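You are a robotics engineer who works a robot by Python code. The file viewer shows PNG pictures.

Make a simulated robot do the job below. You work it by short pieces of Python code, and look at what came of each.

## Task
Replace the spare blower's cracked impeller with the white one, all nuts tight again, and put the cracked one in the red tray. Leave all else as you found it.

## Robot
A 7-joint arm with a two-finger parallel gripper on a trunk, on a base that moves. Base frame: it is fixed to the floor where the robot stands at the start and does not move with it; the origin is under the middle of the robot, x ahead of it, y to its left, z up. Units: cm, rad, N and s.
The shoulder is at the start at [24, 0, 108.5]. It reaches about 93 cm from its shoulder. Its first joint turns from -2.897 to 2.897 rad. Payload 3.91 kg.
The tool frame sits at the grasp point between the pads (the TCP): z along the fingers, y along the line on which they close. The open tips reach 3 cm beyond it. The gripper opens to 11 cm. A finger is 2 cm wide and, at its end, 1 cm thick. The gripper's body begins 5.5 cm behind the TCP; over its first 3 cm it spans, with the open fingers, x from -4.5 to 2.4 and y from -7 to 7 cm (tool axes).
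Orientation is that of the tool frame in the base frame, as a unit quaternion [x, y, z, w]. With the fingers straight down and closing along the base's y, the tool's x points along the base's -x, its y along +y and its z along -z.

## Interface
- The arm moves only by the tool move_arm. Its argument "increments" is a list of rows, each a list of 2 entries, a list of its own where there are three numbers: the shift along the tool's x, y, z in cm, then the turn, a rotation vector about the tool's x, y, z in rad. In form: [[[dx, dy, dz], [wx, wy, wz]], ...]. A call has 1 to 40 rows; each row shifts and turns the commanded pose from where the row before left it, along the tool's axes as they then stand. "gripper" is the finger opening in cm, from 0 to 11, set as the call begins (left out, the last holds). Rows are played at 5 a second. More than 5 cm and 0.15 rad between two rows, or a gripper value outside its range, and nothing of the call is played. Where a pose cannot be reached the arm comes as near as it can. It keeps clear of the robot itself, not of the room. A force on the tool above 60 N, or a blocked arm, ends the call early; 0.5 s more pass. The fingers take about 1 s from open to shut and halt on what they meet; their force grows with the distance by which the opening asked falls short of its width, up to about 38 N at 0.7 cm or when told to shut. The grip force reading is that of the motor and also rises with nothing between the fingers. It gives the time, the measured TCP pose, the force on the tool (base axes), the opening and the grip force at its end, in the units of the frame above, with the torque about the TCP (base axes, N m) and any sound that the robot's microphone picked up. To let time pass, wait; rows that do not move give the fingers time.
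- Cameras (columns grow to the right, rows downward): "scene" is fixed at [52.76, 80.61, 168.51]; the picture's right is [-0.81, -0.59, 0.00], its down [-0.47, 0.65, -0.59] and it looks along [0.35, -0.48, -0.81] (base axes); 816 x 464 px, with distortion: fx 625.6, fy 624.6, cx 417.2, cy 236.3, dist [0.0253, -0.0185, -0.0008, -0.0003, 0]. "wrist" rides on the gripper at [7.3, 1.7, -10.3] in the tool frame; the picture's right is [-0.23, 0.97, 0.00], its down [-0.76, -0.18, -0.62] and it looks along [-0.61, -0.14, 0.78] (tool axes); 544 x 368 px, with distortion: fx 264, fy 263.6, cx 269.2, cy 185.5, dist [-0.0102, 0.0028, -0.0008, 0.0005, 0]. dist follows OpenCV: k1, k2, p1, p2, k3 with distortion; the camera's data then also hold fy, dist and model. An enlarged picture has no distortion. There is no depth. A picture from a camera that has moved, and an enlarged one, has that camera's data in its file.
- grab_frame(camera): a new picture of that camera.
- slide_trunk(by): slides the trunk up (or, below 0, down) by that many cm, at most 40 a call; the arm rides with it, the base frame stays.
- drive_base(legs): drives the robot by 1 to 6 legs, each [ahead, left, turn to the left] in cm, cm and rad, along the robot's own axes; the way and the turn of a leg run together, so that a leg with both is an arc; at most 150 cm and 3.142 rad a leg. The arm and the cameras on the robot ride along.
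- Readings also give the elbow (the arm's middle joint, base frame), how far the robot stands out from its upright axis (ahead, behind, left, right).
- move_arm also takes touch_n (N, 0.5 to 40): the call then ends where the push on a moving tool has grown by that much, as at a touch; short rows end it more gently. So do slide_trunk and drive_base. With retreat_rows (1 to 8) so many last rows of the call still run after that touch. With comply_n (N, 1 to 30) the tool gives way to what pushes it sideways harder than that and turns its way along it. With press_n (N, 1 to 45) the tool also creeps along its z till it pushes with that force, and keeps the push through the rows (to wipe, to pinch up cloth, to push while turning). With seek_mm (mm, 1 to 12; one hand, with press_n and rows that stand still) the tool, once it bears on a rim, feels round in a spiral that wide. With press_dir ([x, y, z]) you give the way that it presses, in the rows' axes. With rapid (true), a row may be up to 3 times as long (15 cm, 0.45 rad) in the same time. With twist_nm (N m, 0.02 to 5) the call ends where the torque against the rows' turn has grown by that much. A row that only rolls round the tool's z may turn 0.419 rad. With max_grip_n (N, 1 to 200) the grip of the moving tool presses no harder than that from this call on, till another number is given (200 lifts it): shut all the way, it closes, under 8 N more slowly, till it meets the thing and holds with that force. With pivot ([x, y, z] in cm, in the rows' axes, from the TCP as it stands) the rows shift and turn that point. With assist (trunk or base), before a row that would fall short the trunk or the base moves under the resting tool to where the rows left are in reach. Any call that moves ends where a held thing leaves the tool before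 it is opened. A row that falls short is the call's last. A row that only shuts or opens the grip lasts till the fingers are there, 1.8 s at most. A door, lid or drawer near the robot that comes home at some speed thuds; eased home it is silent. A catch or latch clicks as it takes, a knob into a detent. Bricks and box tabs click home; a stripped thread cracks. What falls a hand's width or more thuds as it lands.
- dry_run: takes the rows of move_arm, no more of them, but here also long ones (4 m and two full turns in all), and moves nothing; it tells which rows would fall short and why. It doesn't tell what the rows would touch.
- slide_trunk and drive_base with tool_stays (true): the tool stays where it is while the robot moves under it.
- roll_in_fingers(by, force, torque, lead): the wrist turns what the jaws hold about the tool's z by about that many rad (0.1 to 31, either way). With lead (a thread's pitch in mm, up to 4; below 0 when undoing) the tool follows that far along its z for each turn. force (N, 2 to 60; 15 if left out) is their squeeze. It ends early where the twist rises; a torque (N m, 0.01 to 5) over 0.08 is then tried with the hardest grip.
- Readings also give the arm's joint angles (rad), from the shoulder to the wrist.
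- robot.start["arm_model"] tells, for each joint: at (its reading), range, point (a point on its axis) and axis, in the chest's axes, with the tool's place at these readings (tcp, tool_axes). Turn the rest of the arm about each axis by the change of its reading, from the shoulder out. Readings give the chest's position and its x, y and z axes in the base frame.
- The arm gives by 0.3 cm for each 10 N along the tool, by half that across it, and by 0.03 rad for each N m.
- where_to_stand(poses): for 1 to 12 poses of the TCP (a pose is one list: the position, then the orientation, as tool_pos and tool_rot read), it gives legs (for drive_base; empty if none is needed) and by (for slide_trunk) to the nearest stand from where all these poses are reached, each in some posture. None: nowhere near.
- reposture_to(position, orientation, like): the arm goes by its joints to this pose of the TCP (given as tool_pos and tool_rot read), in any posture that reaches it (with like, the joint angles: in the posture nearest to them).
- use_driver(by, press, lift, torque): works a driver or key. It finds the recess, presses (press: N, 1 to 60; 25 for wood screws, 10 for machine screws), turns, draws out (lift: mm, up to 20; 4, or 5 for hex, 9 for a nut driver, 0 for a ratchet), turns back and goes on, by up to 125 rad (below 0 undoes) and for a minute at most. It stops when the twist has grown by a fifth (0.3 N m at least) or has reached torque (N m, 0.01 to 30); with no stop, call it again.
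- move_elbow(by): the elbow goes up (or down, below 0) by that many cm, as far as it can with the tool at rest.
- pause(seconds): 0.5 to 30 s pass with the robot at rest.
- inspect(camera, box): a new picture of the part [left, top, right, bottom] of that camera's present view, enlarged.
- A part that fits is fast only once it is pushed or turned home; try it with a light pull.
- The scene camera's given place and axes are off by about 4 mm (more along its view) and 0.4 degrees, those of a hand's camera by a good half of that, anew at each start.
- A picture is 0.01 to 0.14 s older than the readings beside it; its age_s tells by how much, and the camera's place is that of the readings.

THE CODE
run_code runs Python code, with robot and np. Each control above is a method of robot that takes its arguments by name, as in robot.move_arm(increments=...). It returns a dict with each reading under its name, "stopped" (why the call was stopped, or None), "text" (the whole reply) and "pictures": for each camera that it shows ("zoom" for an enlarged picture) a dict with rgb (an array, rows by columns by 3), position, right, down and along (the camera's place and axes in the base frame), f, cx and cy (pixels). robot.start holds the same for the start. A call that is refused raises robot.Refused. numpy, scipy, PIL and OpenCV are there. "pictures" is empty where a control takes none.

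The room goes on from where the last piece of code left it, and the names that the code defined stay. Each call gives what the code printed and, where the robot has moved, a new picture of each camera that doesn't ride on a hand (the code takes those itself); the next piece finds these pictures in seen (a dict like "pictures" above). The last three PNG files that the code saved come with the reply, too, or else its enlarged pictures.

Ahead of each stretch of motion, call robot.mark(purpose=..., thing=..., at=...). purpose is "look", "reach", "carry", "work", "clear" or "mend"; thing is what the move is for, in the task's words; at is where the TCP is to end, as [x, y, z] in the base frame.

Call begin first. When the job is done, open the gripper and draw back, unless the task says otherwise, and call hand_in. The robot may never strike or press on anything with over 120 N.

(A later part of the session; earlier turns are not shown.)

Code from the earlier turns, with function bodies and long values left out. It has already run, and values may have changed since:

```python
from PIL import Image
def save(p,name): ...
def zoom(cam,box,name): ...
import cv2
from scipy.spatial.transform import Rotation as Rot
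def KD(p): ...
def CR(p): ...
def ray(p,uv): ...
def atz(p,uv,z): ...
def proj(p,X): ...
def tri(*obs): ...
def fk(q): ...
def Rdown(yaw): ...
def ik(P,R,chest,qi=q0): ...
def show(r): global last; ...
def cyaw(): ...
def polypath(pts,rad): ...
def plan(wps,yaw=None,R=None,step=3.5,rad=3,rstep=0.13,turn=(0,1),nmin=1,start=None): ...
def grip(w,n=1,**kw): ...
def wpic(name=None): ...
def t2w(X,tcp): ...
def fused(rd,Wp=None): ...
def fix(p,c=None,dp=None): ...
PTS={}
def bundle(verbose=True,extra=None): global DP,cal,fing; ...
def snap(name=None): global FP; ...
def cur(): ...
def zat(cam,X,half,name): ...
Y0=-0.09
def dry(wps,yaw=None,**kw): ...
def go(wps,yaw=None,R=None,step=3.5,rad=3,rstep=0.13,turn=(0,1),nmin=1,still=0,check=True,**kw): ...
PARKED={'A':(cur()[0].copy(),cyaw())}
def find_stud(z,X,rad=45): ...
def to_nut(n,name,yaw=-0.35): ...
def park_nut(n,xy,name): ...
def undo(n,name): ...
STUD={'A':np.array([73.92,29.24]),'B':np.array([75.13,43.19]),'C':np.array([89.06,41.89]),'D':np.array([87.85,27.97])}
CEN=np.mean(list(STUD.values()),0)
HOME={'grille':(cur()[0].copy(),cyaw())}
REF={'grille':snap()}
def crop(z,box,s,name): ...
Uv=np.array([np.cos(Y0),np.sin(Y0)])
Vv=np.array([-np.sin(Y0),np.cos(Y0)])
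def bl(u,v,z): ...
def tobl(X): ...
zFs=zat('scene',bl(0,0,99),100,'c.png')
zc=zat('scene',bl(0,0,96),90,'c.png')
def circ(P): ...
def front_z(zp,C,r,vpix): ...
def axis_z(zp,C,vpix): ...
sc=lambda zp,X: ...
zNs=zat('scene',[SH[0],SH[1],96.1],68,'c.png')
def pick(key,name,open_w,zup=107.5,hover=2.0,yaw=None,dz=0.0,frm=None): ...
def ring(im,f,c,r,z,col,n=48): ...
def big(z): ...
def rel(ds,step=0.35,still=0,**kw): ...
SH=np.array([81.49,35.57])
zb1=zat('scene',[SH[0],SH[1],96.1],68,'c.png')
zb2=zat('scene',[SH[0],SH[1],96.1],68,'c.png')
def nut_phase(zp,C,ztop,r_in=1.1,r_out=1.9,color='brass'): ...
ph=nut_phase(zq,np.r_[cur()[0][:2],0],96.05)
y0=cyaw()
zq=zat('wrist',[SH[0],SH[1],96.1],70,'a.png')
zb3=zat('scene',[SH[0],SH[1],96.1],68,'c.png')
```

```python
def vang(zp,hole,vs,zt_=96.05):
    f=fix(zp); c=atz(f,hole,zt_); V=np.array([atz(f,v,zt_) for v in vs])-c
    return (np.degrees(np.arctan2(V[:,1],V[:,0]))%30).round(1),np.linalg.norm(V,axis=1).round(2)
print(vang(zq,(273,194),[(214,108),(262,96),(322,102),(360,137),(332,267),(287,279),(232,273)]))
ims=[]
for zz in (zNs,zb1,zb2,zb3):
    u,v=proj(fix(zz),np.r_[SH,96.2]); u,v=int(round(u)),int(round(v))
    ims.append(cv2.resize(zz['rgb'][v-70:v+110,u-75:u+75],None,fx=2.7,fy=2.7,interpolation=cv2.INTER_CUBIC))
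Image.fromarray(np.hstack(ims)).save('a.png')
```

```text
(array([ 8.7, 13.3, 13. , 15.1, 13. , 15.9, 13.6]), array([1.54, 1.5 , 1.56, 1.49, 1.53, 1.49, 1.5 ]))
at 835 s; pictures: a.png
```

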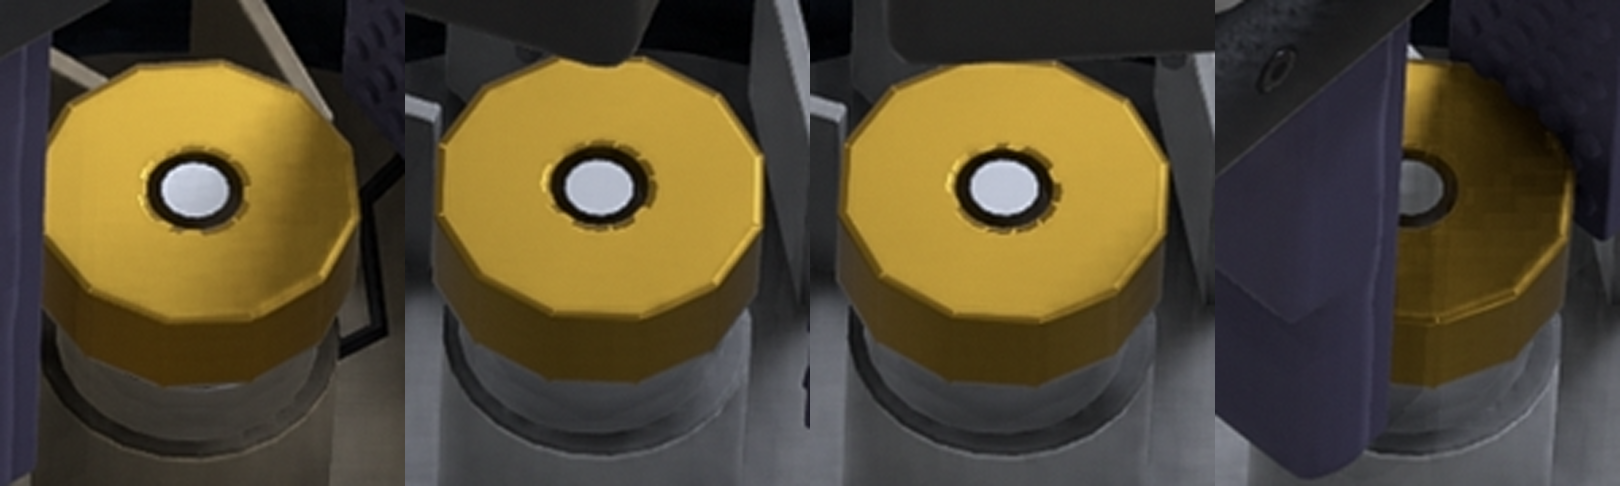

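```python
def plan(wps,yaw=None,R=None,step=3.5,rad=3,rstep=0.13,turn=(0,1),nmin=1,start=None):
    p0,R0=cur() if start is None else start
    y0=float(np.arctan2(-R0[1,0],-R0[0,0]))
    if R is None:
        yaw=y0 if yaw is None else yaw
        dy=(yaw-y0+np.pi)%(2*np.pi)-np.pi
        q7=last['joint angles'][6]
        if q7-dy>2.95: dy+=2*np.pi
        elif q7-dy<-3.3: dy-=2*np.pi
        tilt=Rot.from_matrix(R0.T@Rdown(y0)).as_rotvec()
        Rf=lambda w: Rot.from_euler('z',dy*w).as_matrix()@R0@Rot.from_rotvec(tilt*w).as_matrix()
        ang=abs(dy)+np.linalg.norm(tilt)
    else:
        rv=Rot.from_matrix(R0.T@R).as_rotvec(); Rf=lambda w: R0@Rot.from_rotvec(rv*w).as_matrix(); ang=np.linalg.norm(rv)
    wps=np.atleast_2d(np.array(wps,float))
    P=polypath([p0]+list(wps),rad)
    s=np.r_[0,np.cumsum(np.linalg.norm(np.diff(P,axis=0),axis=1))]; L=s[-1]
    n=max(nmin,1)
    while True:
        k=np.arange(n)+0.5; ramp=min(3,n/2)
        v=np.minimum(1,np.minimum((k+0.25)/ramp,(n-k+0.25)/ramp)); u=np.r_[0,np.cumsum(v)]/v.sum()
        w=np.clip((u-turn[0])/(turn[1]-turn[0]),0,1)
        if (np.diff(u).max()*L<=step and np.diff(w).max()*ang<=rstep): break
        n+=1
    rows=[];pp,Rp=p0,R0
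    for ui,wi in zip(u[1:],w[1:]):
        p=np.array([np.interp(ui*L,s,P[:,j]) for j in range(3)]); Rn=Rf(wi)
        rows.append([(Rp.T@(p-pp)).round(4).tolist(),Rot.from_matrix(Rp.T@Rn).as_rotvec().round(5).tolist()])
        pp,Rp=p,Rn
    return rows
p=cur()[0]; t,y=PARKED['cover']; t=t+[0,0,0.1]
robot.mark(purpose='clear',thing='brass thumb nut',at=list(p))
grip(4.5)
robot.mark(purpose='reach',thing='cover of the spare blower',at=list(t))
go([[p[0],p[1],108],[t[0],t[1],108],t+[0,0,2.5]],yaw=y,rad=[4,6],step=3.3,rstep=0.145,turn=(0.05,0.9),gripper=11)
go([t],yaw=y,step=0.8,touch_n=6)
print(cur()[0],t)
w=snap('a.png'); zdone=zat('scene',bl(0,0,94),68,'c.png');
```

```text
t 835.8 pos [81.44, 35.62, 98.24] yaw 3.002 zax [ 0.002  0.002 -1.   ] F [0.7, 0.6, 0.3] T [0.03, 0.01, 0.0] w 4.48 gf 0.1 | stopped: None
   q [0.539, 1.852, -1.648, 1.934, -1.332, 1.398, 1.503] chest [29.06, 16.12, 114.17]
   TXT ['mean force: [-0.34, 0.41, 0.04]', "joints allow a turn about the tool's z of: [1.571, -4.538]"]
t 842.0 pos [70.77, 11.08, 88.48] yaw -0.086 zax [-0.004 -0.002 -1.   ] F [-0.1, 0.5, 0.2] T [-0.02, -0.01, 0.01] w 10.95 gf 0.1 | stopped: None
   q [1.37, 1.489, -1.719, 2.4, -1.733, 1.534, -2.016] chest [29.08, 16.16, 114.27]
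   TXT ["joints allow a turn about the tool's z of: [5.061, -0.873]"]
t 843.6 pos [70.78, 10.96, 85.75] yaw -0.084 zax [ 0.004  0.004 -1.   ] F [-0.2, 0.3, 0.1] T [0.01, -0.02, 0.01] w 10.95 gf 0.1 | stopped: None
   q [1.377, 1.463, -1.777, 2.391, -1.796, 1.504, -2.023] chest [29.14, 16.17, 113.85]
   TXT ["joints allow a turn about the tool's z of: [5.061, -1.047]"]
[70.839 10.933 85.777] [70.848 10.938 85.828]
at 844 s; pictures: scene, a.png, c.png
```

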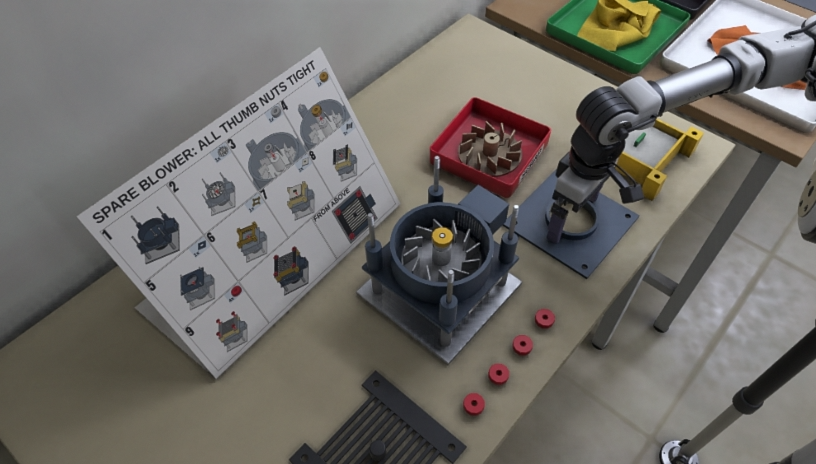

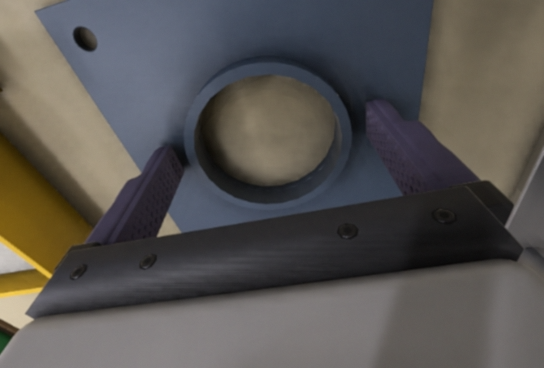

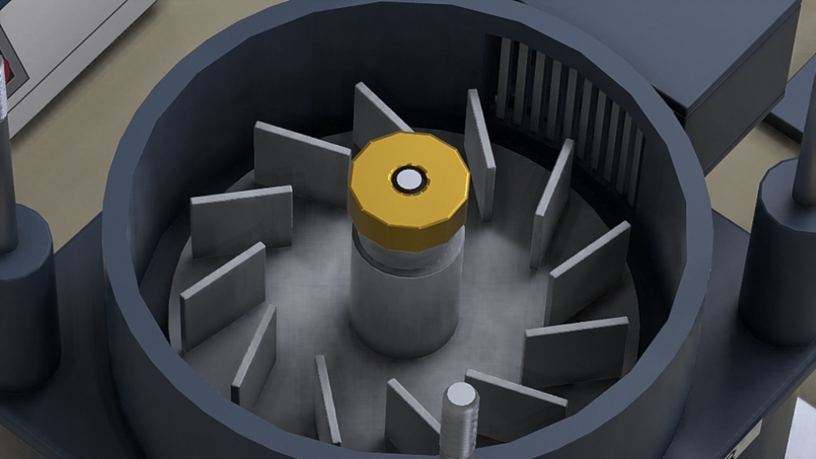

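```python
grip(0)
p=cur()[0]; GZ=p[2]-81.97
h,hy=HOME['cover']
robot.mark(purpose='carry',thing='cover of the spare blower',at=list(h))
go([[p[0],p[1],108.6],[CEN[0],CEN[1],108.6],[CEN[0],CEN[1],106.4]],yaw=Y0,rad=[6,1.8],step=2.8)
print(cur()[0],GZ)
w=snap('a.png'); zc1=zat('scene',bl(0,0,100),110,'c.png')
```

```text
t 844.9 pos [70.78, 10.98, 85.76] yaw -0.090 zax [ 0.004  0.004 -1.   ] F [0.6, 1.0, -0.2] T [0.04, -0.03, -0.01] w 8.95 gf 37.2 | stopped: None
   q [1.377, 1.463, -1.777, 2.391, -1.796, 1.504, -2.018] chest [29.14, 16.17, 113.85]
   TXT ['mean force: [-0.05, -0.21, 0.19]', "joints allow a turn about the tool's z of: [5.061, -1.047]"]
t 849.4 pos [81.52, 35.47, 106.28] yaw -0.094 zax [ 0.  0. -1.] F [0.6, 0.7, -4.9] T [-0.01, 0.02, 0.01] w 8.95 gf 37.8 | stopped: None
   q [0.55, 1.859, -1.452, 1.876, -1.26, 1.593, -1.702] chest [29.31, 16.1, 114.14]
   TXT ["joints allow a turn about the tool's z of: [4.712, -1.222]"]
[ 81.618  35.459 106.223] 3.8351234028464063
at 849 s; pictures: scene, a.png, c.png
```

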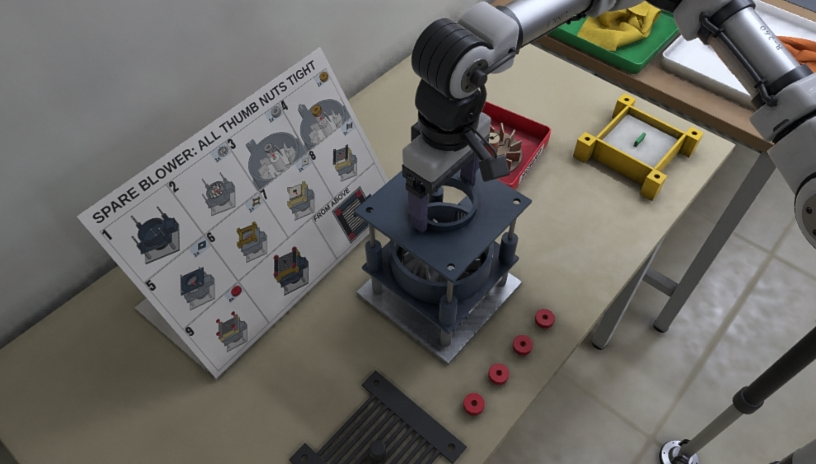

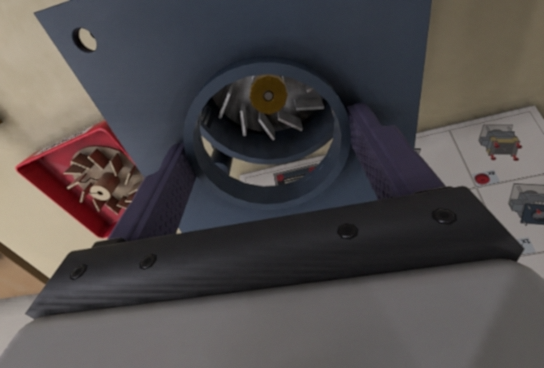

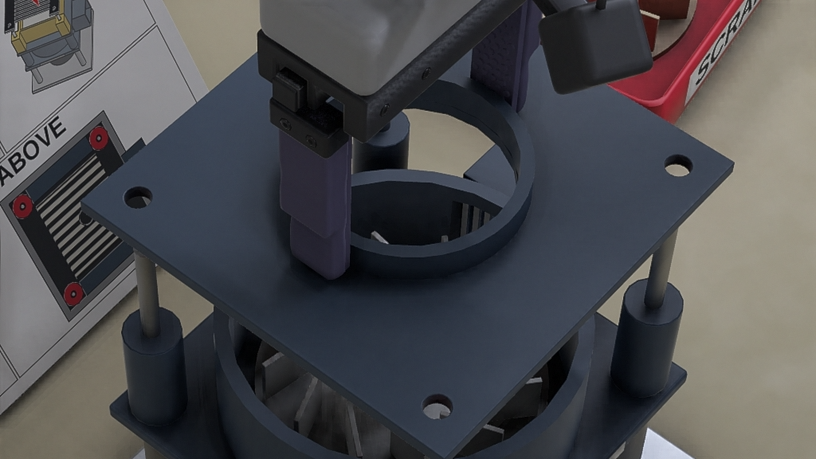

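```python
bundle(False); print({n:tobl(PTS[n]) for n in ('A','B','SH')})
# stud tops as the scene camera sees them (zc: picture with bare studs)
def studs_scene():
    return {n:atz(fix(zc),uv,101.9) for n,uv in dict(A=(741,97),B=(449,390),C=(85,133)).items()}
SS=studs_scene(); print({n:tobl(SS[n]) for n in SS})
for zz in (102.6,102.8,103.0):
    H={n:atz(fix(zc1),uv,zz) for n,uv in dict(A=(678.5,165.5),B=(437.5,406),C=(138.5,197.5)).items()}
    print(zz,{n:(tobl(H[n])-tobl(SS[n]))[:2] for n in H})
zh=zoom('wrist',[40,0,132,62],'a.png'); zh['k']=w['k']
print(proj(fix(zh),PTS['A']))
zA=zat('scene',np.r_[STUD['A'],102],68,'b.png')
print(proj(fix(zA),SS['A']))
```

```text
{'A': array([ -6.997,  -6.975, 101.909]), 'B': array([ -7.031,   7.026, 101.921]), 'SH': array([ 0.014,  0.046, 96.269])}
{'A': array([ -6.989,  -6.996, 101.9  ]), 'B': array([ -6.995,   6.997, 101.9  ]), 'C': array([  7.097,   7.039, 101.9  ])}
102.6 {'A': array([ 0.23 , -0.305]), 'B': array([ 0.227, -0.22 ]), 'C': array([ 0.193, -0.173])}
102.8 {'A': array([ 0.152, -0.154]), 'B': array([ 0.15 , -0.113]), 'C': array([ 0.072, -0.066])}
103.0 {'A': array([ 0.074, -0.004]), 'B': array([ 0.072, -0.005]), 'C': array([-0.048,  0.041])}
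[330.821 187.649]
[409.479 235.723]
at 849 s; pictures: a.png, b.png
```

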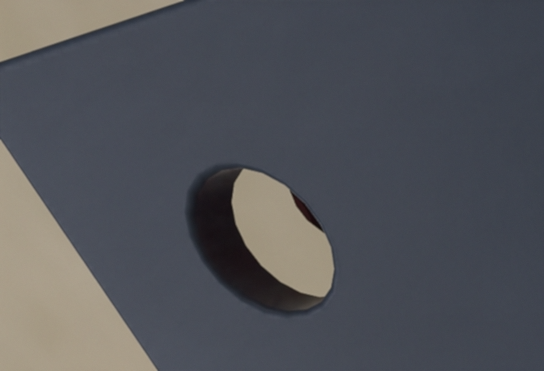

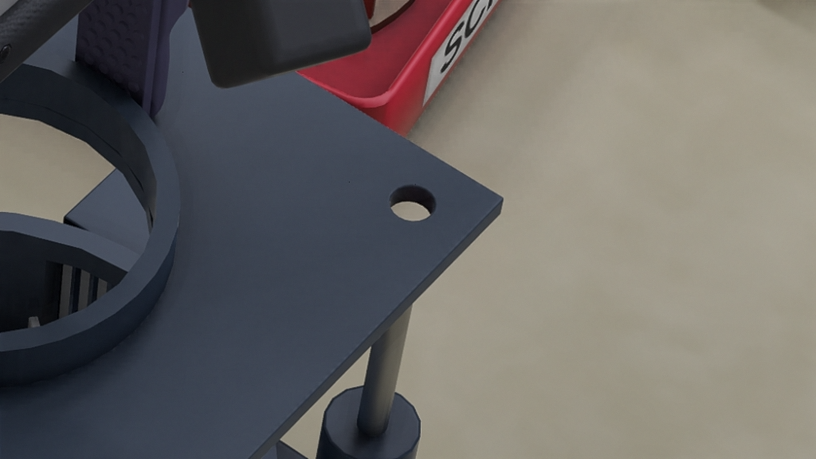

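```python
X,e=tri((fix(zh),(260,239)),(fix(zA),(412.5,203))); print(tobl(X),e)
r=rel([[-0.07,0.05,-0.4],[0,0,-7.9]],step=0.4,touch_n=8)
print(cur()[0])
w=snap('a.png'); zat('scene',bl(0,0,97),100,'c.png');
```

```text
[ -6.815  -7.208 102.775] [0.03, 0.03]
t 854.4 pos [81.46, 35.6, 98.68] yaw -0.090 zax [ 0.     0.006 -1.   ] F [-0.3, 0.0, -1.8] T [-0.15, 0.02, -0.05] w 8.95 gf 38.6 | stopped: stopped in row 22: the force on the tool changed by as much as was asked; the commanded pose now lies on the row's line, as far along as the tool got
   q [0.546, 1.768, -1.578, 1.93, -1.388, 1.491, -1.674] chest [29.3, 16.09, 114.14]
   TXT ["joints allow a turn about the tool's z of: [4.712, -1.222]", "stopped in row 22: the force on the tool changed by as much as was asked; the commanded pose now lies on the row's line, as far along as the tool got"]
[81.559 35.509 98.614]
at 854 s; pictures: scene, a.png, c.png
```

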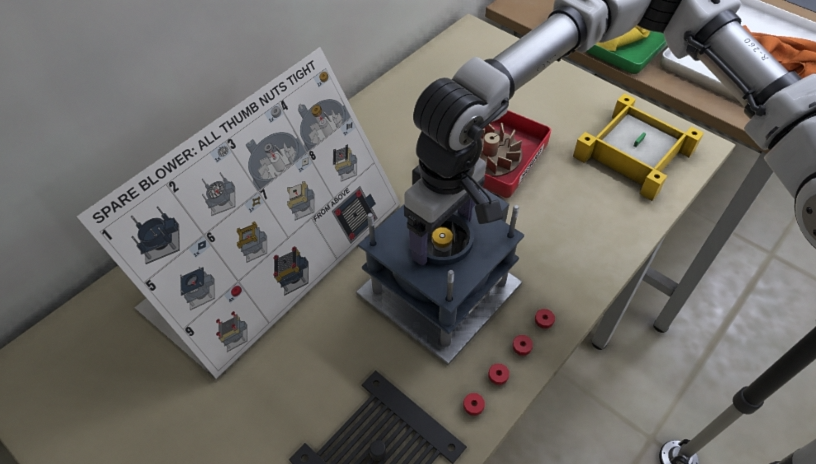

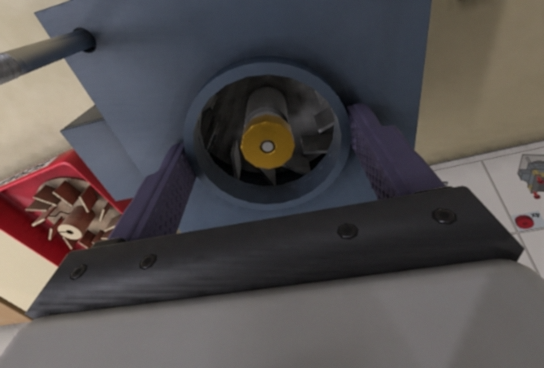

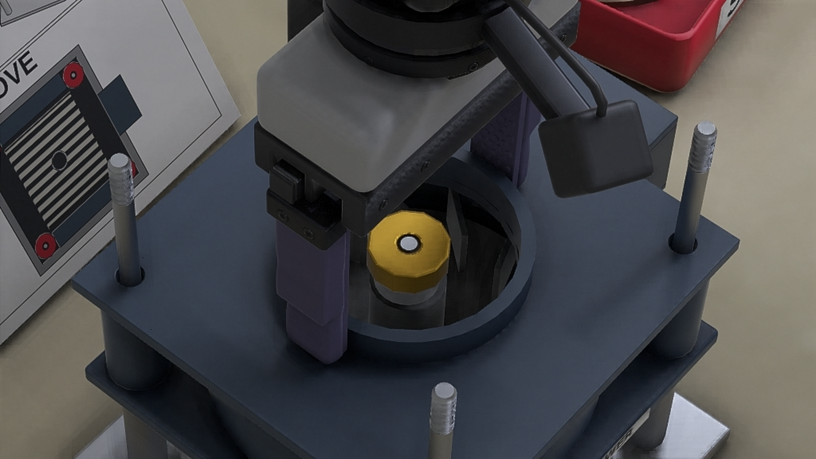

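```python
p=cur()[0]
robot.mark(purpose='clear',thing='cover of the spare blower',at=list(p+[0,0,4]))
grip(10.8)
go([p+[0,0,4]],yaw=Y0,step=2.5)
p=cur()[0]; t,y=PARKED['frame']; t=t+[0,0,0.03]
robot.mark(purpose='reach',thing='yellow filter frame with its filter',at=list(t))
go([[p[0],p[1],108],[t[0]+3,t[1]+11,108],[t[0],t[1],100],t+[0,0,2.8]],yaw=y,rad=[3,7,5],step=3.3,gripper=2.6)
go([t+[0,0,1.6],t],yaw=y,step=0.8,rad=0.6,touch_n=6)
print(cur()[0],t)
w=snap('a.png'); zat('scene',[69,-10.5,85],90,'b.png'); zcov=zat('scene',bl(0,0,96),90,'c.png');
```

```text
t 855.1 pos [81.46, 35.6, 98.68] yaw -0.090 zax [ 0.     0.006 -1.   ] F [-0.3, -0.4, 0.5] T [0.01, 0.01, 0.03] w 10.75 gf 0.1 | stopped: None
   q [0.545, 1.768, -1.578, 1.93, -1.388, 1.491, -1.674] chest [29.29, 16.09, 114.15]
   TXT ['mean force: [-0.11, -0.03, -0.88]', "joints allow a turn about the tool's z of: [4.712, -1.222]"]
t 855.9 pos [81.39, 35.41, 102.67] yaw -0.090 zax [-0.    -0.008 -1.   ] F [-0.8, 0.8, 0.0] T [-0.01, 0.01, 0.0] w 10.75 gf 0.1 | stopped: None
   q [0.546, 1.82, -1.51, 1.908, -1.316, 1.552, -1.686] chest [29.29, 16.08, 114.15]
   TXT ["joints allow a turn about the tool's z of: [4.712, -1.222]"]
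t 860.4 pos [69.41, -4.6, 90.89] yaw -0.090 zax [ 0.002 -0.    -1.   ] F [0.8, -0.4, 0.4] T [0.02, -0.03, 0.01] w 2.63 gf 0.0 | stopped: None
   q [1.735, 1.52, -1.623, 2.269, -1.644, 1.562, -2.517] chest [29.06, 16.14, 113.94]
   TXT ["joints allow a turn about the tool's z of: [5.585, -0.349]"]
t 862.2 pos [69.4, -4.82, 88.16] yaw -0.090 zax [ 0.002 -0.    -1.   ] F [-0.7, 0.7, 0.2] T [-0.02, 0.01, 0.0] w 2.63 gf 0.0 | stopped: None
   q [1.738, 1.494, -1.691, 2.255, -1.709, 1.525, -2.525] chest [29.05, 16.14, 113.94]
   TXT ["joints allow a turn about the tool's z of: [5.585, -0.349]"]
[69.462 -4.791 88.191] [69.508 -4.763 88.148]
at 862 s; pictures: scene, a.png, b.png, c.png
```

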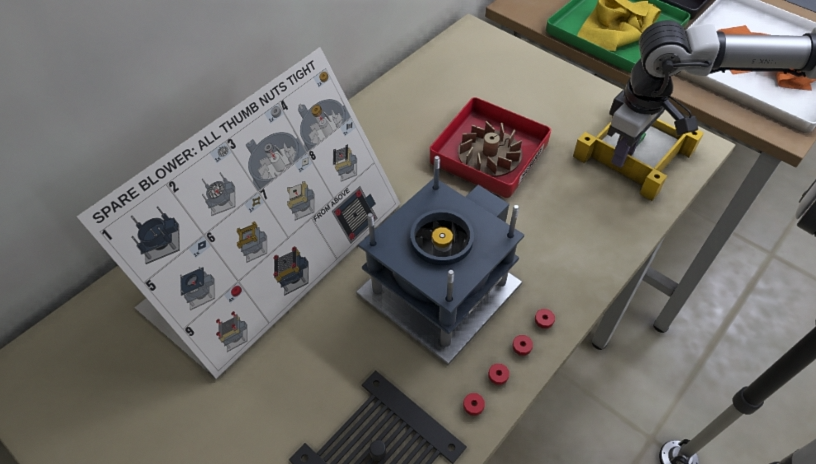

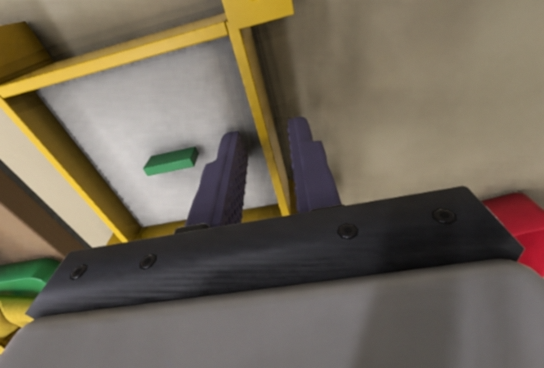

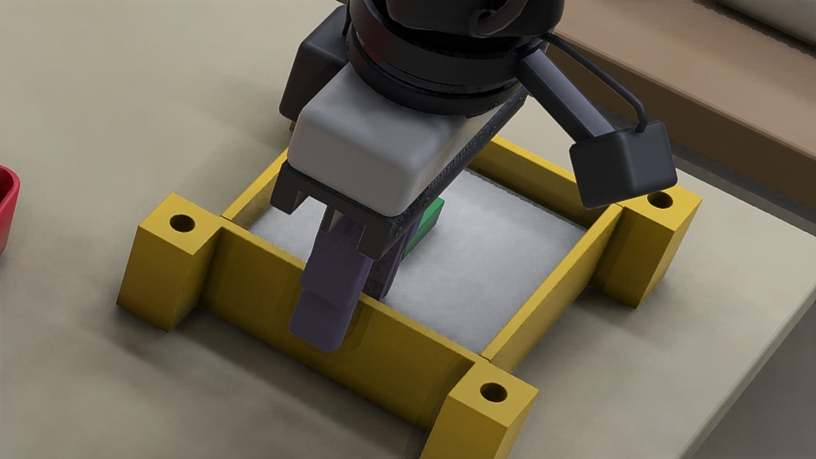

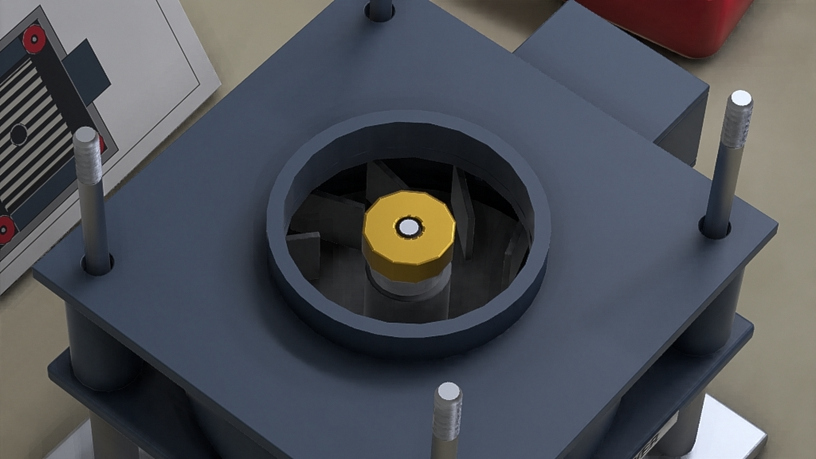

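```python
grip(0,n=2)
p=cur()[0]; GZ=p[2]-81.97
h,hy=HOME['frame']; h=bl(0.02,5.85,101.6)
robot.mark(purpose='carry',thing='yellow filter frame with its filter',at=list(h))
go([[p[0],p[1],110.6],[h[0],h[1],110.6],[h[0],h[1],108.9]],yaw=Y0,rad=[12,1.5],step=2.8)
print(cur()[0],tobl(cur()[0]),GZ)
w=snap('a.png'); zf2=zat('scene',bl(0,0,102),110,'c.png')
zh=zoom('wrist',[0,0,120,81],'b.png'); zh['k']=w['k']
```

```text
t 863.2 pos [69.4, -4.81, 88.18] yaw -0.090 zax [ 0.002 -0.    -1.   ] F [0.8, -0.4, -0.2] T [0.04, 0.03, 0.01] w 0.45 gf 37.9 | stopped: None
   q [1.738, 1.494, -1.691, 2.257, -1.709, 1.525, -2.525] chest [29.05, 16.14, 113.94]
   TXT ['mean force: [-0.22, 0.25, 0.08]', "joints allow a turn about the tool's z of: [5.585, -0.349]"]
t 868.9 pos [82.2, 41.42, 108.97] yaw -0.092 zax [-0.006  0.    -1.   ] F [0.6, -0.2, -2.3] T [0.18, -0.04, -0.05] w 0.45 gf 38.2 | stopped: None
   q [0.379, 1.894, -1.452, 1.723, -1.229, 1.634, -1.677] chest [29.06, 16.07, 114.21]
   TXT ["joints allow a turn about the tool's z of: [4.712, -1.396]"]
[ 82.21   41.374 108.943] [  0.196   5.843 108.943] 6.234440244067386
at 869 s; pictures: scene, a.png, c.png, b.png
```

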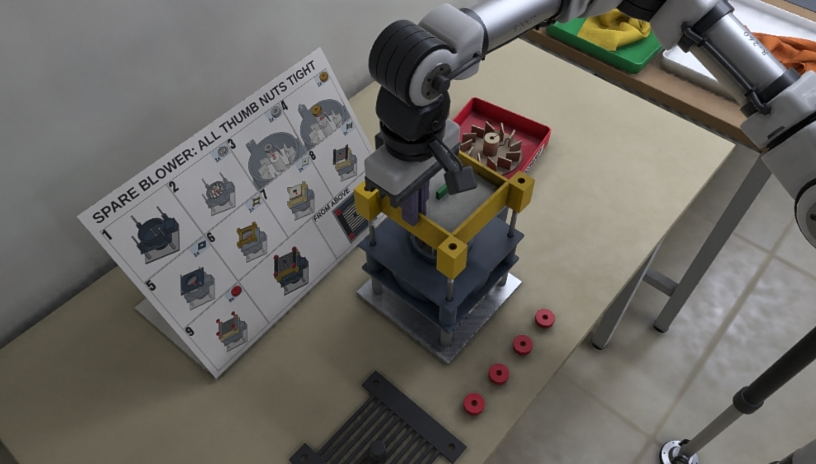

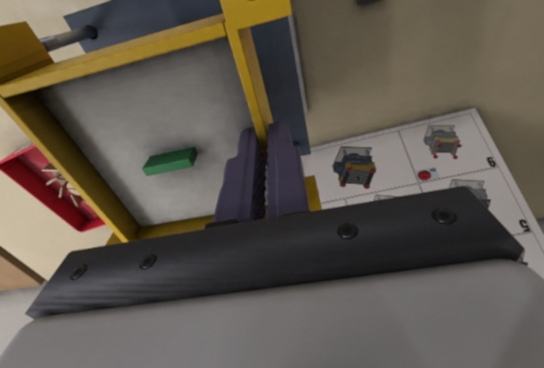

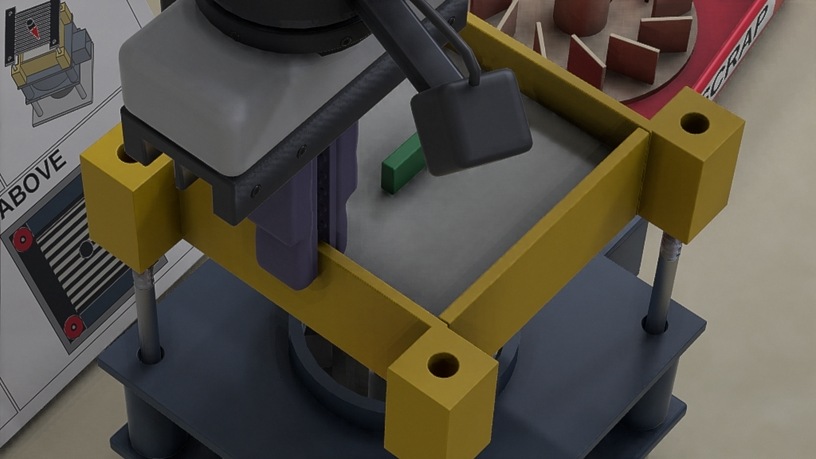

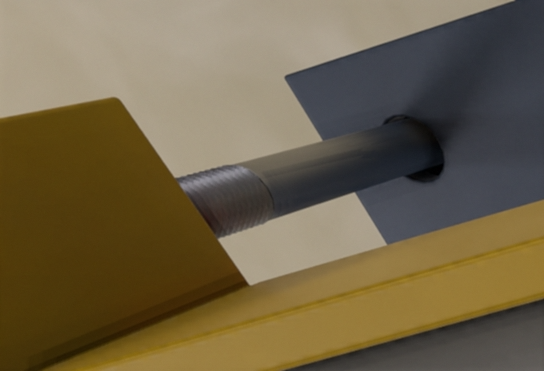

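```python
P=cur()[0]
for zp,zt_,uvs in ((zf2,P[2]-1.68,dict(A=(694.5,123),B=(443.5,365))),(REF['frame_up_s'],109.39-1.68,dict(A=(697,119),B=(445,362)))):
    print({n:(tobl(atz(fix(zp),uv,zt_-(0.15 if n=='A' else 0)))-tobl(SS[n]))[:2] for n,uv in uvs.items()})
print({n:(tobl(atz(fix(zFs),uv,99.87))-tobl(SS[n]))[:2] for n,uv in dict(A=(696.5,201),C=(119.5,234)).items()})
```

```text
{'A': array([ 0.069, -0.099]), 'B': array([ 0.093, -0.074])}
{'A': array([-0.173, -0.034]), 'B': array([-0.145, -0.019])}
{'A': array([-0.064, -0.008]), 'C': array([-0.083,  0.036])}
at 869 s; pictures: none, as the robot has not moved
```

```python
d=-0.11*Uv+0.05*Vv
r=rel([[d[0],d[1],-0.4],[0,0,-7.5]],step=0.4,touch_n=8,still=0)
print(cur()[0],tobl(cur()[0]))
w=snap('a.png'); zat('scene',bl(0,0,99),100,'c.png');
```

```text
t 873.9 pos [82.12, 41.6, 101.59] yaw -0.092 zax [-0.002 -0.002 -1.   ] F [0.5, 0.4, -1.7] T [0.03, -0.11, 0.02] w 0.45 gf 38.2 | stopped: stopped in row 21: the force on the tool changed by as much as was asked; the commanded pose now lies on the row's line, as far along as the tool got
   q [0.377, 1.806, -1.555, 1.787, -1.333, 1.538, -1.644] chest [29.03, 16.06, 114.21]
   TXT ["joints allow a turn about the tool's z of: [4.712, -1.396]", "stopped in row 21: the force on the tool changed by as much as was asked; the commanded pose now lies on the row's line, as far along as the tool got"]
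[ 82.065  41.485 101.648] [  0.041   5.94  101.648]
at 874 s; pictures: scene, a.png, c.png
```

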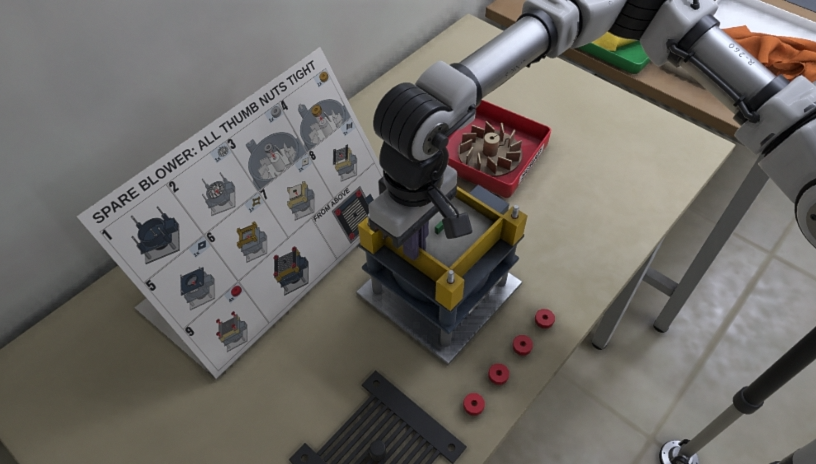

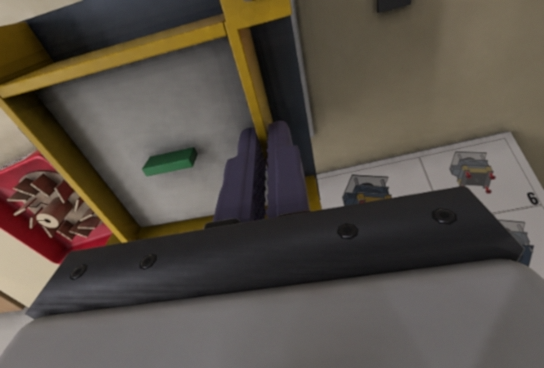

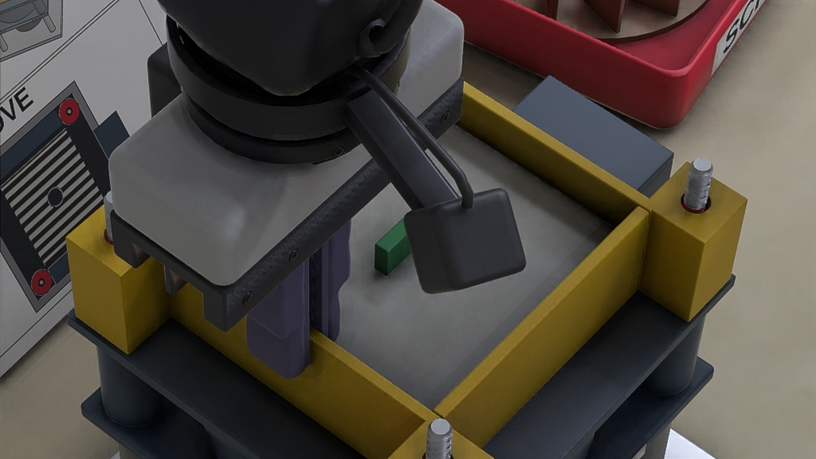

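```python
p=cur()[0]
robot.mark(purpose='clear',thing='yellow filter frame with its filter',at=list(p))
grip(3.4)
pick('grille','grille of the spare blower',3.8,zup=108,hover=3.0,dz=0.03)
print(last['elbow'])
w=snap('a.png'); zat('scene',bl(0,0,99),100,'c.png');
```

```text
t 874.6 pos [82.12, 41.61, 101.6] yaw -0.092 zax [-0.002 -0.002 -1.   ] F [-0.9, -0.5, -0.8] T [-0.02, 0.04, -0.02] w 3.44 gf 0.0 | stopped: None
   q [0.377, 1.806, -1.557, 1.787, -1.333, 1.538, -1.644] chest [29.03, 16.07, 114.22]
   TXT ['mean force: [0.04, -0.07, -0.59]', "joints allow a turn about the tool's z of: [4.712, -1.396]"]
t 878.4 pos [73.01, 62.05, 88.58] yaw -0.090 zax [-0.002  0.006 -1.   ] F [0.1, -0.1, 1.3] T [-0.01, -0.01, -0.03] w 3.76 gf 0.1 | stopped: None
   q [-0.194, 1.644, -1.782, 1.511, -1.482, 1.36, -1.363] chest [29.03, 16.07, 114.22]
   TXT ["joints allow a turn about the tool's z of: [4.363, -1.571]"]
t 880.3 pos [73.18, 61.9, 85.57] yaw -0.088 zax [ 0.006 -0.002 -1.   ] F [-0.1, 0.9, -0.8] T [-0.03, 0.0, 0.0] w 3.76 gf 0.0 | stopped: None
   q [-0.206, 1.607, -1.819, 1.494, -1.517, 1.328, -1.363] chest [29.03, 16.07, 114.22]
   TXT ["joints allow a turn about the tool's z of: [4.363, -1.571]"]
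at [73.105 61.957 85.582] want [73.101 62.039 85.553]
[73.73, 26.86, 114.52]
at 880 s; pictures: scene, a.png, c.png
```

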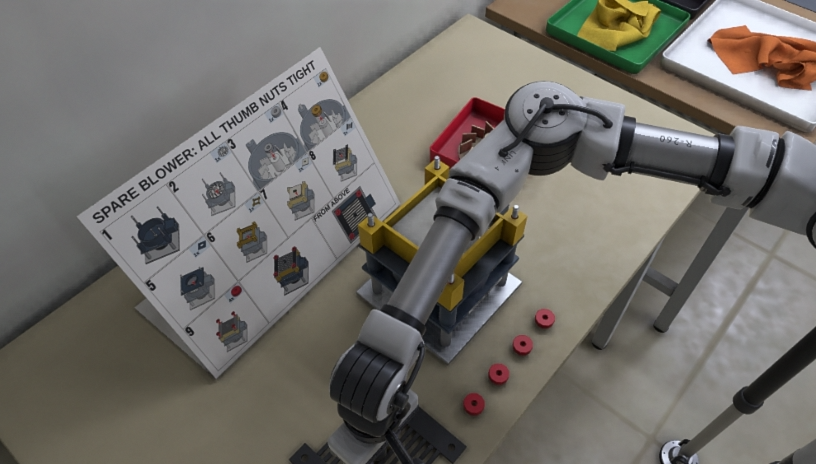

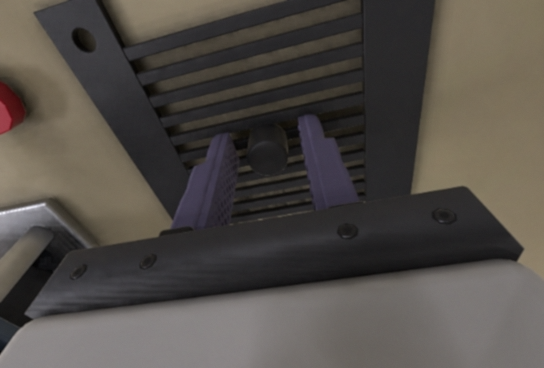

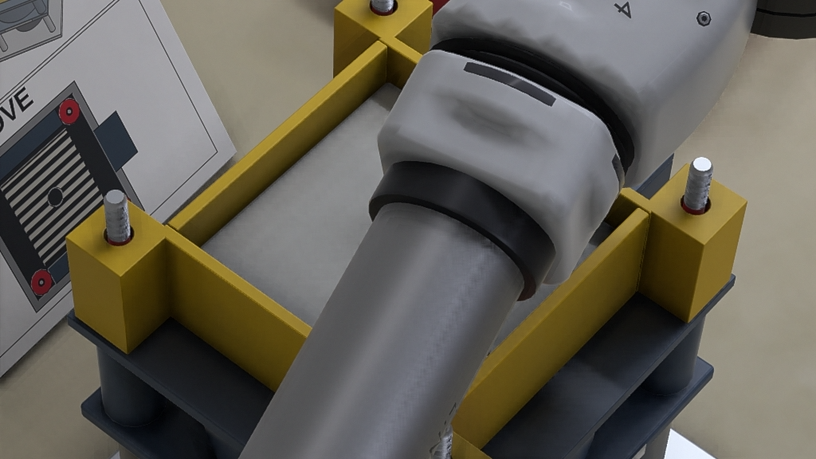

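```python
grip(0)
p=cur()[0]; GZ=p[2]-81.97
h=np.array([81.38,35.6,103.55])
robot.mark(purpose='carry',thing='grille of the spare blower',at=list(h))
go([[p[0],p[1],108.3],[h[0],h[1],108.3],[h[0],h[1],106.2]],yaw=Y0,rad=[6,1.8],step=2.8)
print(cur()[0],tobl(cur()[0]),GZ)
w=snap('a.png'); zg2=zat('scene',bl(0,0,101.8),110,'c.png')
zh=zoom('wrist',[40,0,132,62],'b.png'); zh['k']=w['k']
```

```text
t 881.0 pos [73.17, 61.9, 85.56] yaw -0.100 zax [ 0.004 -0.002 -1.   ] F [0.0, -0.2, 0.0] T [0.04, 0.0, 0.02] w 2.04 gf 37.8 | stopped: None
   q [-0.206, 1.607, -1.819, 1.494, -1.517, 1.328, -1.354] chest [29.03, 16.07, 114.21]
   TXT ['mean force: [-0.28, 0.1, -0.15]', "joints allow a turn about the tool's z of: [4.363, -1.571]"]
t 885.6 pos [81.58, 35.78, 106.19] yaw -0.080 zax [ 0.  0. -1.] F [0.0, 0.5, -0.3] T [0.04, 0.0, -0.01] w 2.04 gf 38.1 | stopped: None
   q [0.541, 1.843, -1.445, 1.871, -1.272, 1.607, -1.707] chest [29.05, 16.2, 114.28]
   TXT ["joints allow a turn about the tool's z of: [4.712, -1.222]"]
[ 81.56   35.775 106.218] [  0.051   0.208 106.218] 3.5710819482140295
at 886 s; pictures: scene, a.png, c.png, b.png
```

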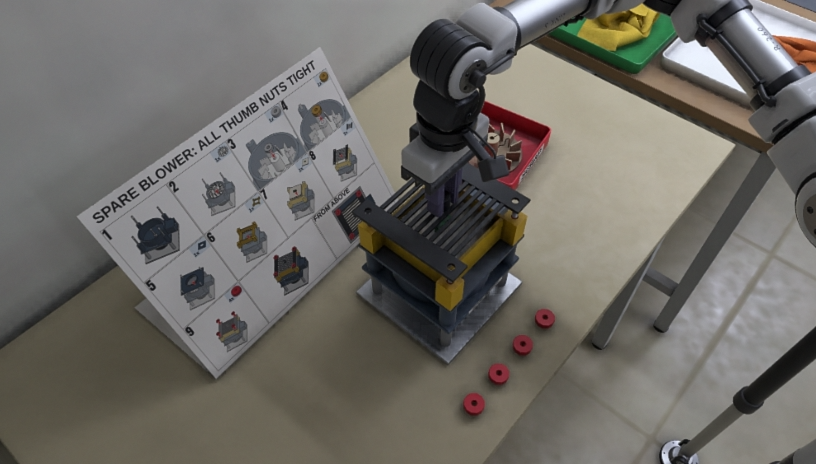

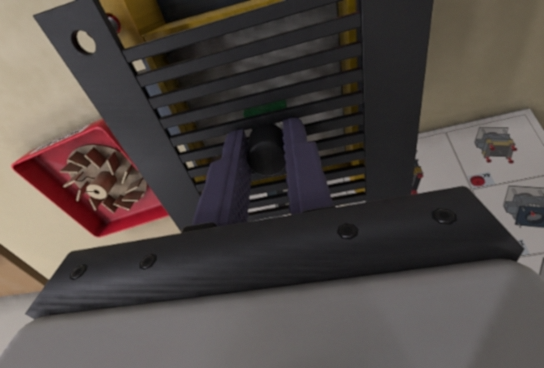

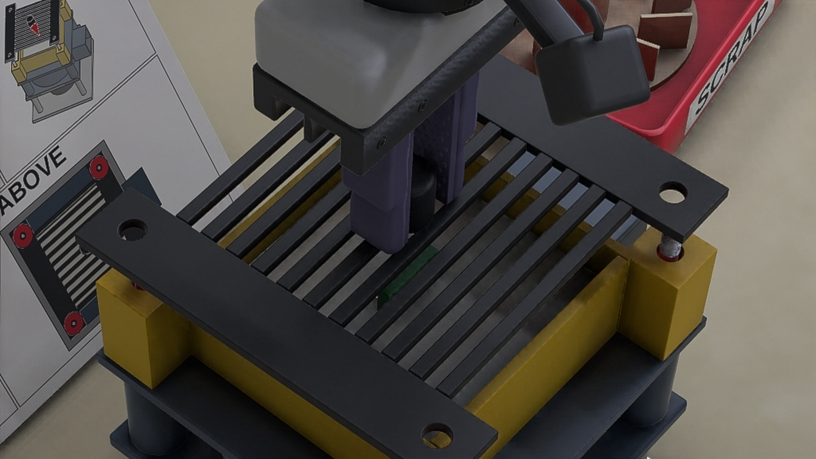

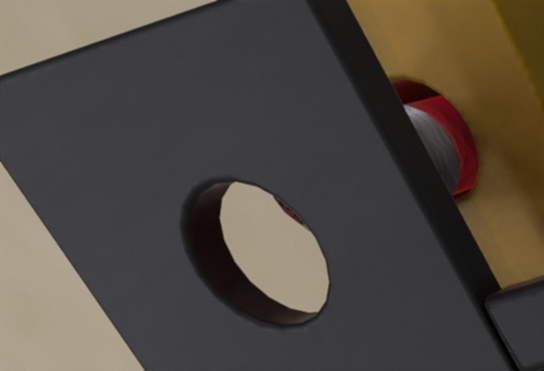

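```python
zA=zat('scene',np.r_[STUD['A'],102.5],68,'b.png')
for zz in (102.8,103.0):
    H={n:atz(fix(zg2),uv,zz) for n,uv in dict(A=(673,192),B=(437,435),C=(132.5,229.5)).items()}
    print(zz,{n:(tobl(H[n])-tobl(SS[n]))[:2] for n in H})
X,e=tri((fix(zh),(255,253)),(fix(zg2),(673,192))); print(tobl(X),e)
def rigid(H):
    A_=[];b=[]
    for n in H:
        s=tobl(SS[n]); d=(tobl(H[n])-s)[:2]
        A_+=[[1,0,-s[1]],[0,1,s[0]]]; b+=list(d)
    return np.linalg.lstsq(np.array(A_),np.array(b),rcond=None)[0]
H={n:atz(fix(zg2),uv,102.92) for n,uv in dict(A=(673,192),B=(437,435),C=(132.5,229.5)).items()}
e=rigid(H); print(e)
```

```text
102.8 {'A': array([ 0.385, -0.141]), 'B': array([ 0.171, -0.112]), 'C': array([0.162, 0.168])}
103.0 {'A': array([0.306, 0.009]), 'B': array([ 0.094, -0.004]), 'C': array([0.041, 0.275])}
[ -6.752  -6.858 103.177] [0.0, 0.0]
[0.227 0.087 0.018]
at 886 s; pictures: b.png
```

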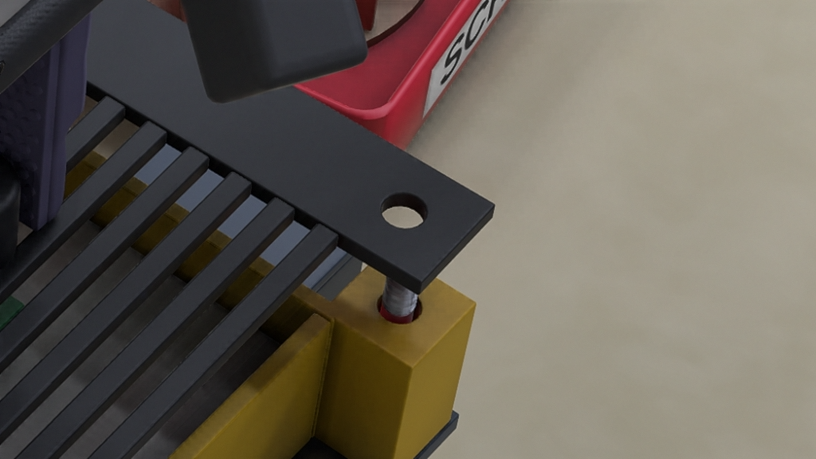

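```python
d=-0.2*Uv-0.15*Vv; R=cur()[1]
rows=[[(R.T@np.r_[d/2,-0.1]).tolist(),[0,0,0.008]]]*2+[[[0,0,0.3],[0,0,0]]]*10
r=show(robot.move_arm(increments=rows,touch_n=6))
print(cur()[0],tobl(cur()[0]))
w=snap('a.png'); zat('scene',bl(0,0,101.8),110,'c.png');
```

```text
t 888.6 pos [81.43, 35.56, 103.61] yaw -0.100 zax [ 0.  0. -1.] F [0.7, -0.9, 1.3] T [0.05, 0.11, 0.05] w 2.04 gf 37.6 | stopped: stopped in row 12: the force on the tool changed by as much as was asked; the commanded pose now lies on the row's line, as far along as the tool got
   q [0.546, 1.813, -1.487, 1.901, -1.314, 1.571, -1.679] chest [29.03, 16.19, 114.27]
   TXT ["joints allow a turn about the tool's z of: [4.712, -1.222]", "stopped in row 12: the force on the tool changed by as much as was asked; the commanded pose now lies on the row's line, as far along as the tool got"]
[ 81.416  35.607 103.55 ] [ -0.077   0.028 103.55 ]
at 889 s; pictures: scene, a.png, c.png
```

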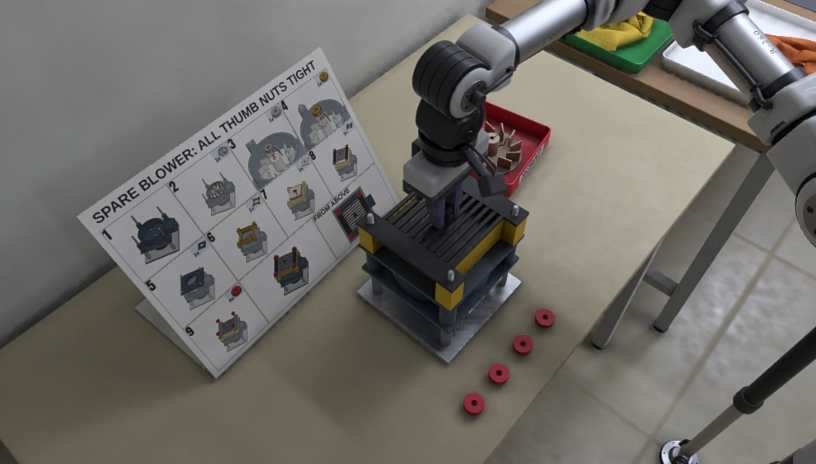

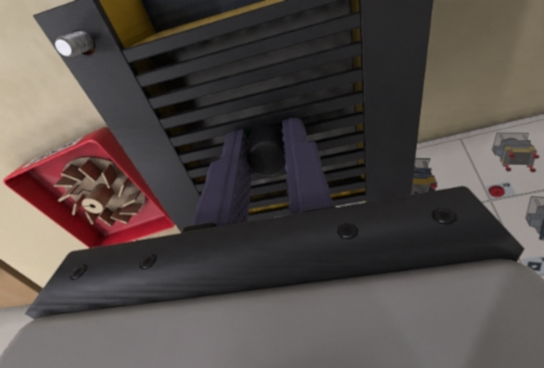

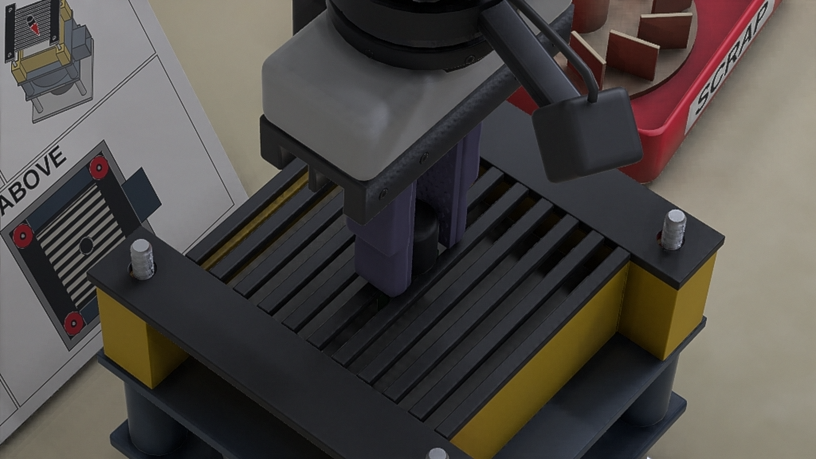

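```python
NAME=dict(A='near right red thumb nut',B='near left red thumb nut',C='far left red thumb nut',D='far right red thumb nut')
def fetch_nut(n):
    p=cur()[0]; t,y=PARKED[n]; t=np.r_[t[:2],85.2]
    robot.mark(purpose='reach',thing=NAME[n],at=list(t))
    go([[p[0],p[1],108.8],[t[0],t[1],108.5],t+[0,0,2.0]],yaw=Y0,rad=[3,5],step=3.3,rstep=0.145,turn=(0.05,0.68),gripper=4.5)
    go([t],yaw=Y0,step=0.8,touch_n=6)
    P=cur()[0]; print('at',P,'want',t)
    z=zat('wrist',P-[0,0,2.0],70,'a.png'); print(proj(fix(z),np.r_[P[:2],83.17]))
    return z
p=cur()[0]
robot.mark(purpose='clear',thing='grille of the spare blower',at=list(p))
grip(4.5)
z=fetch_nut('A'); zbare=zat('scene',bl(0,0,101.8),110,'c.png')
```

```text
t 889.4 pos [81.43, 35.56, 103.61] yaw -0.100 zax [ 0.  0. -1.] F [0.5, 0.2, -1.0] T [-0.02, -0.06, 0.02] w 4.46 gf 0.0 | stopped: None
   q [0.546, 1.813, -1.487, 1.901, -1.314, 1.571, -1.679] chest [29.04, 16.2, 114.28]
   TXT ['mean force: [-0.01, -0.06, -0.13]', "joints allow a turn about the tool's z of: [4.712, -1.222]"]
t 892.9 pos [65.12, 30.98, 87.24] yaw -0.090 zax [-0.008  0.002 -1.   ] F [0.0, 0.1, -0.9] T [0.01, -0.02, 0.02] w 4.46 gf 0.1 | stopped: None
   q [0.681, 1.674, -1.84, 2.459, -1.71, 1.318, -1.271] chest [29.04, 16.19, 114.28]
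   TXT ["joints allow a turn about the tool's z of: [4.363, -1.745]"]
t 894.3 pos [64.98, 31.19, 85.06] yaw -0.092 zax [ 0.006 -0.    -1.   ] F [-0.4, -0.1, 0.3] T [0.01, 0.02, 0.01] w 4.46 gf 0.0 | stopped: None
   q [0.656, 1.648, -1.902, 2.454, -1.789, 1.304, -1.236] chest [29.04, 16.2, 114.28]
   TXT ["joints allow a turn about the tool's z of: [4.363, -1.745]"]
at [64.898 31.169 85.104] want [65.017 31.009 85.2  ]
[274.973 189.612]
at 894 s; pictures: scene, a.png, c.png
```

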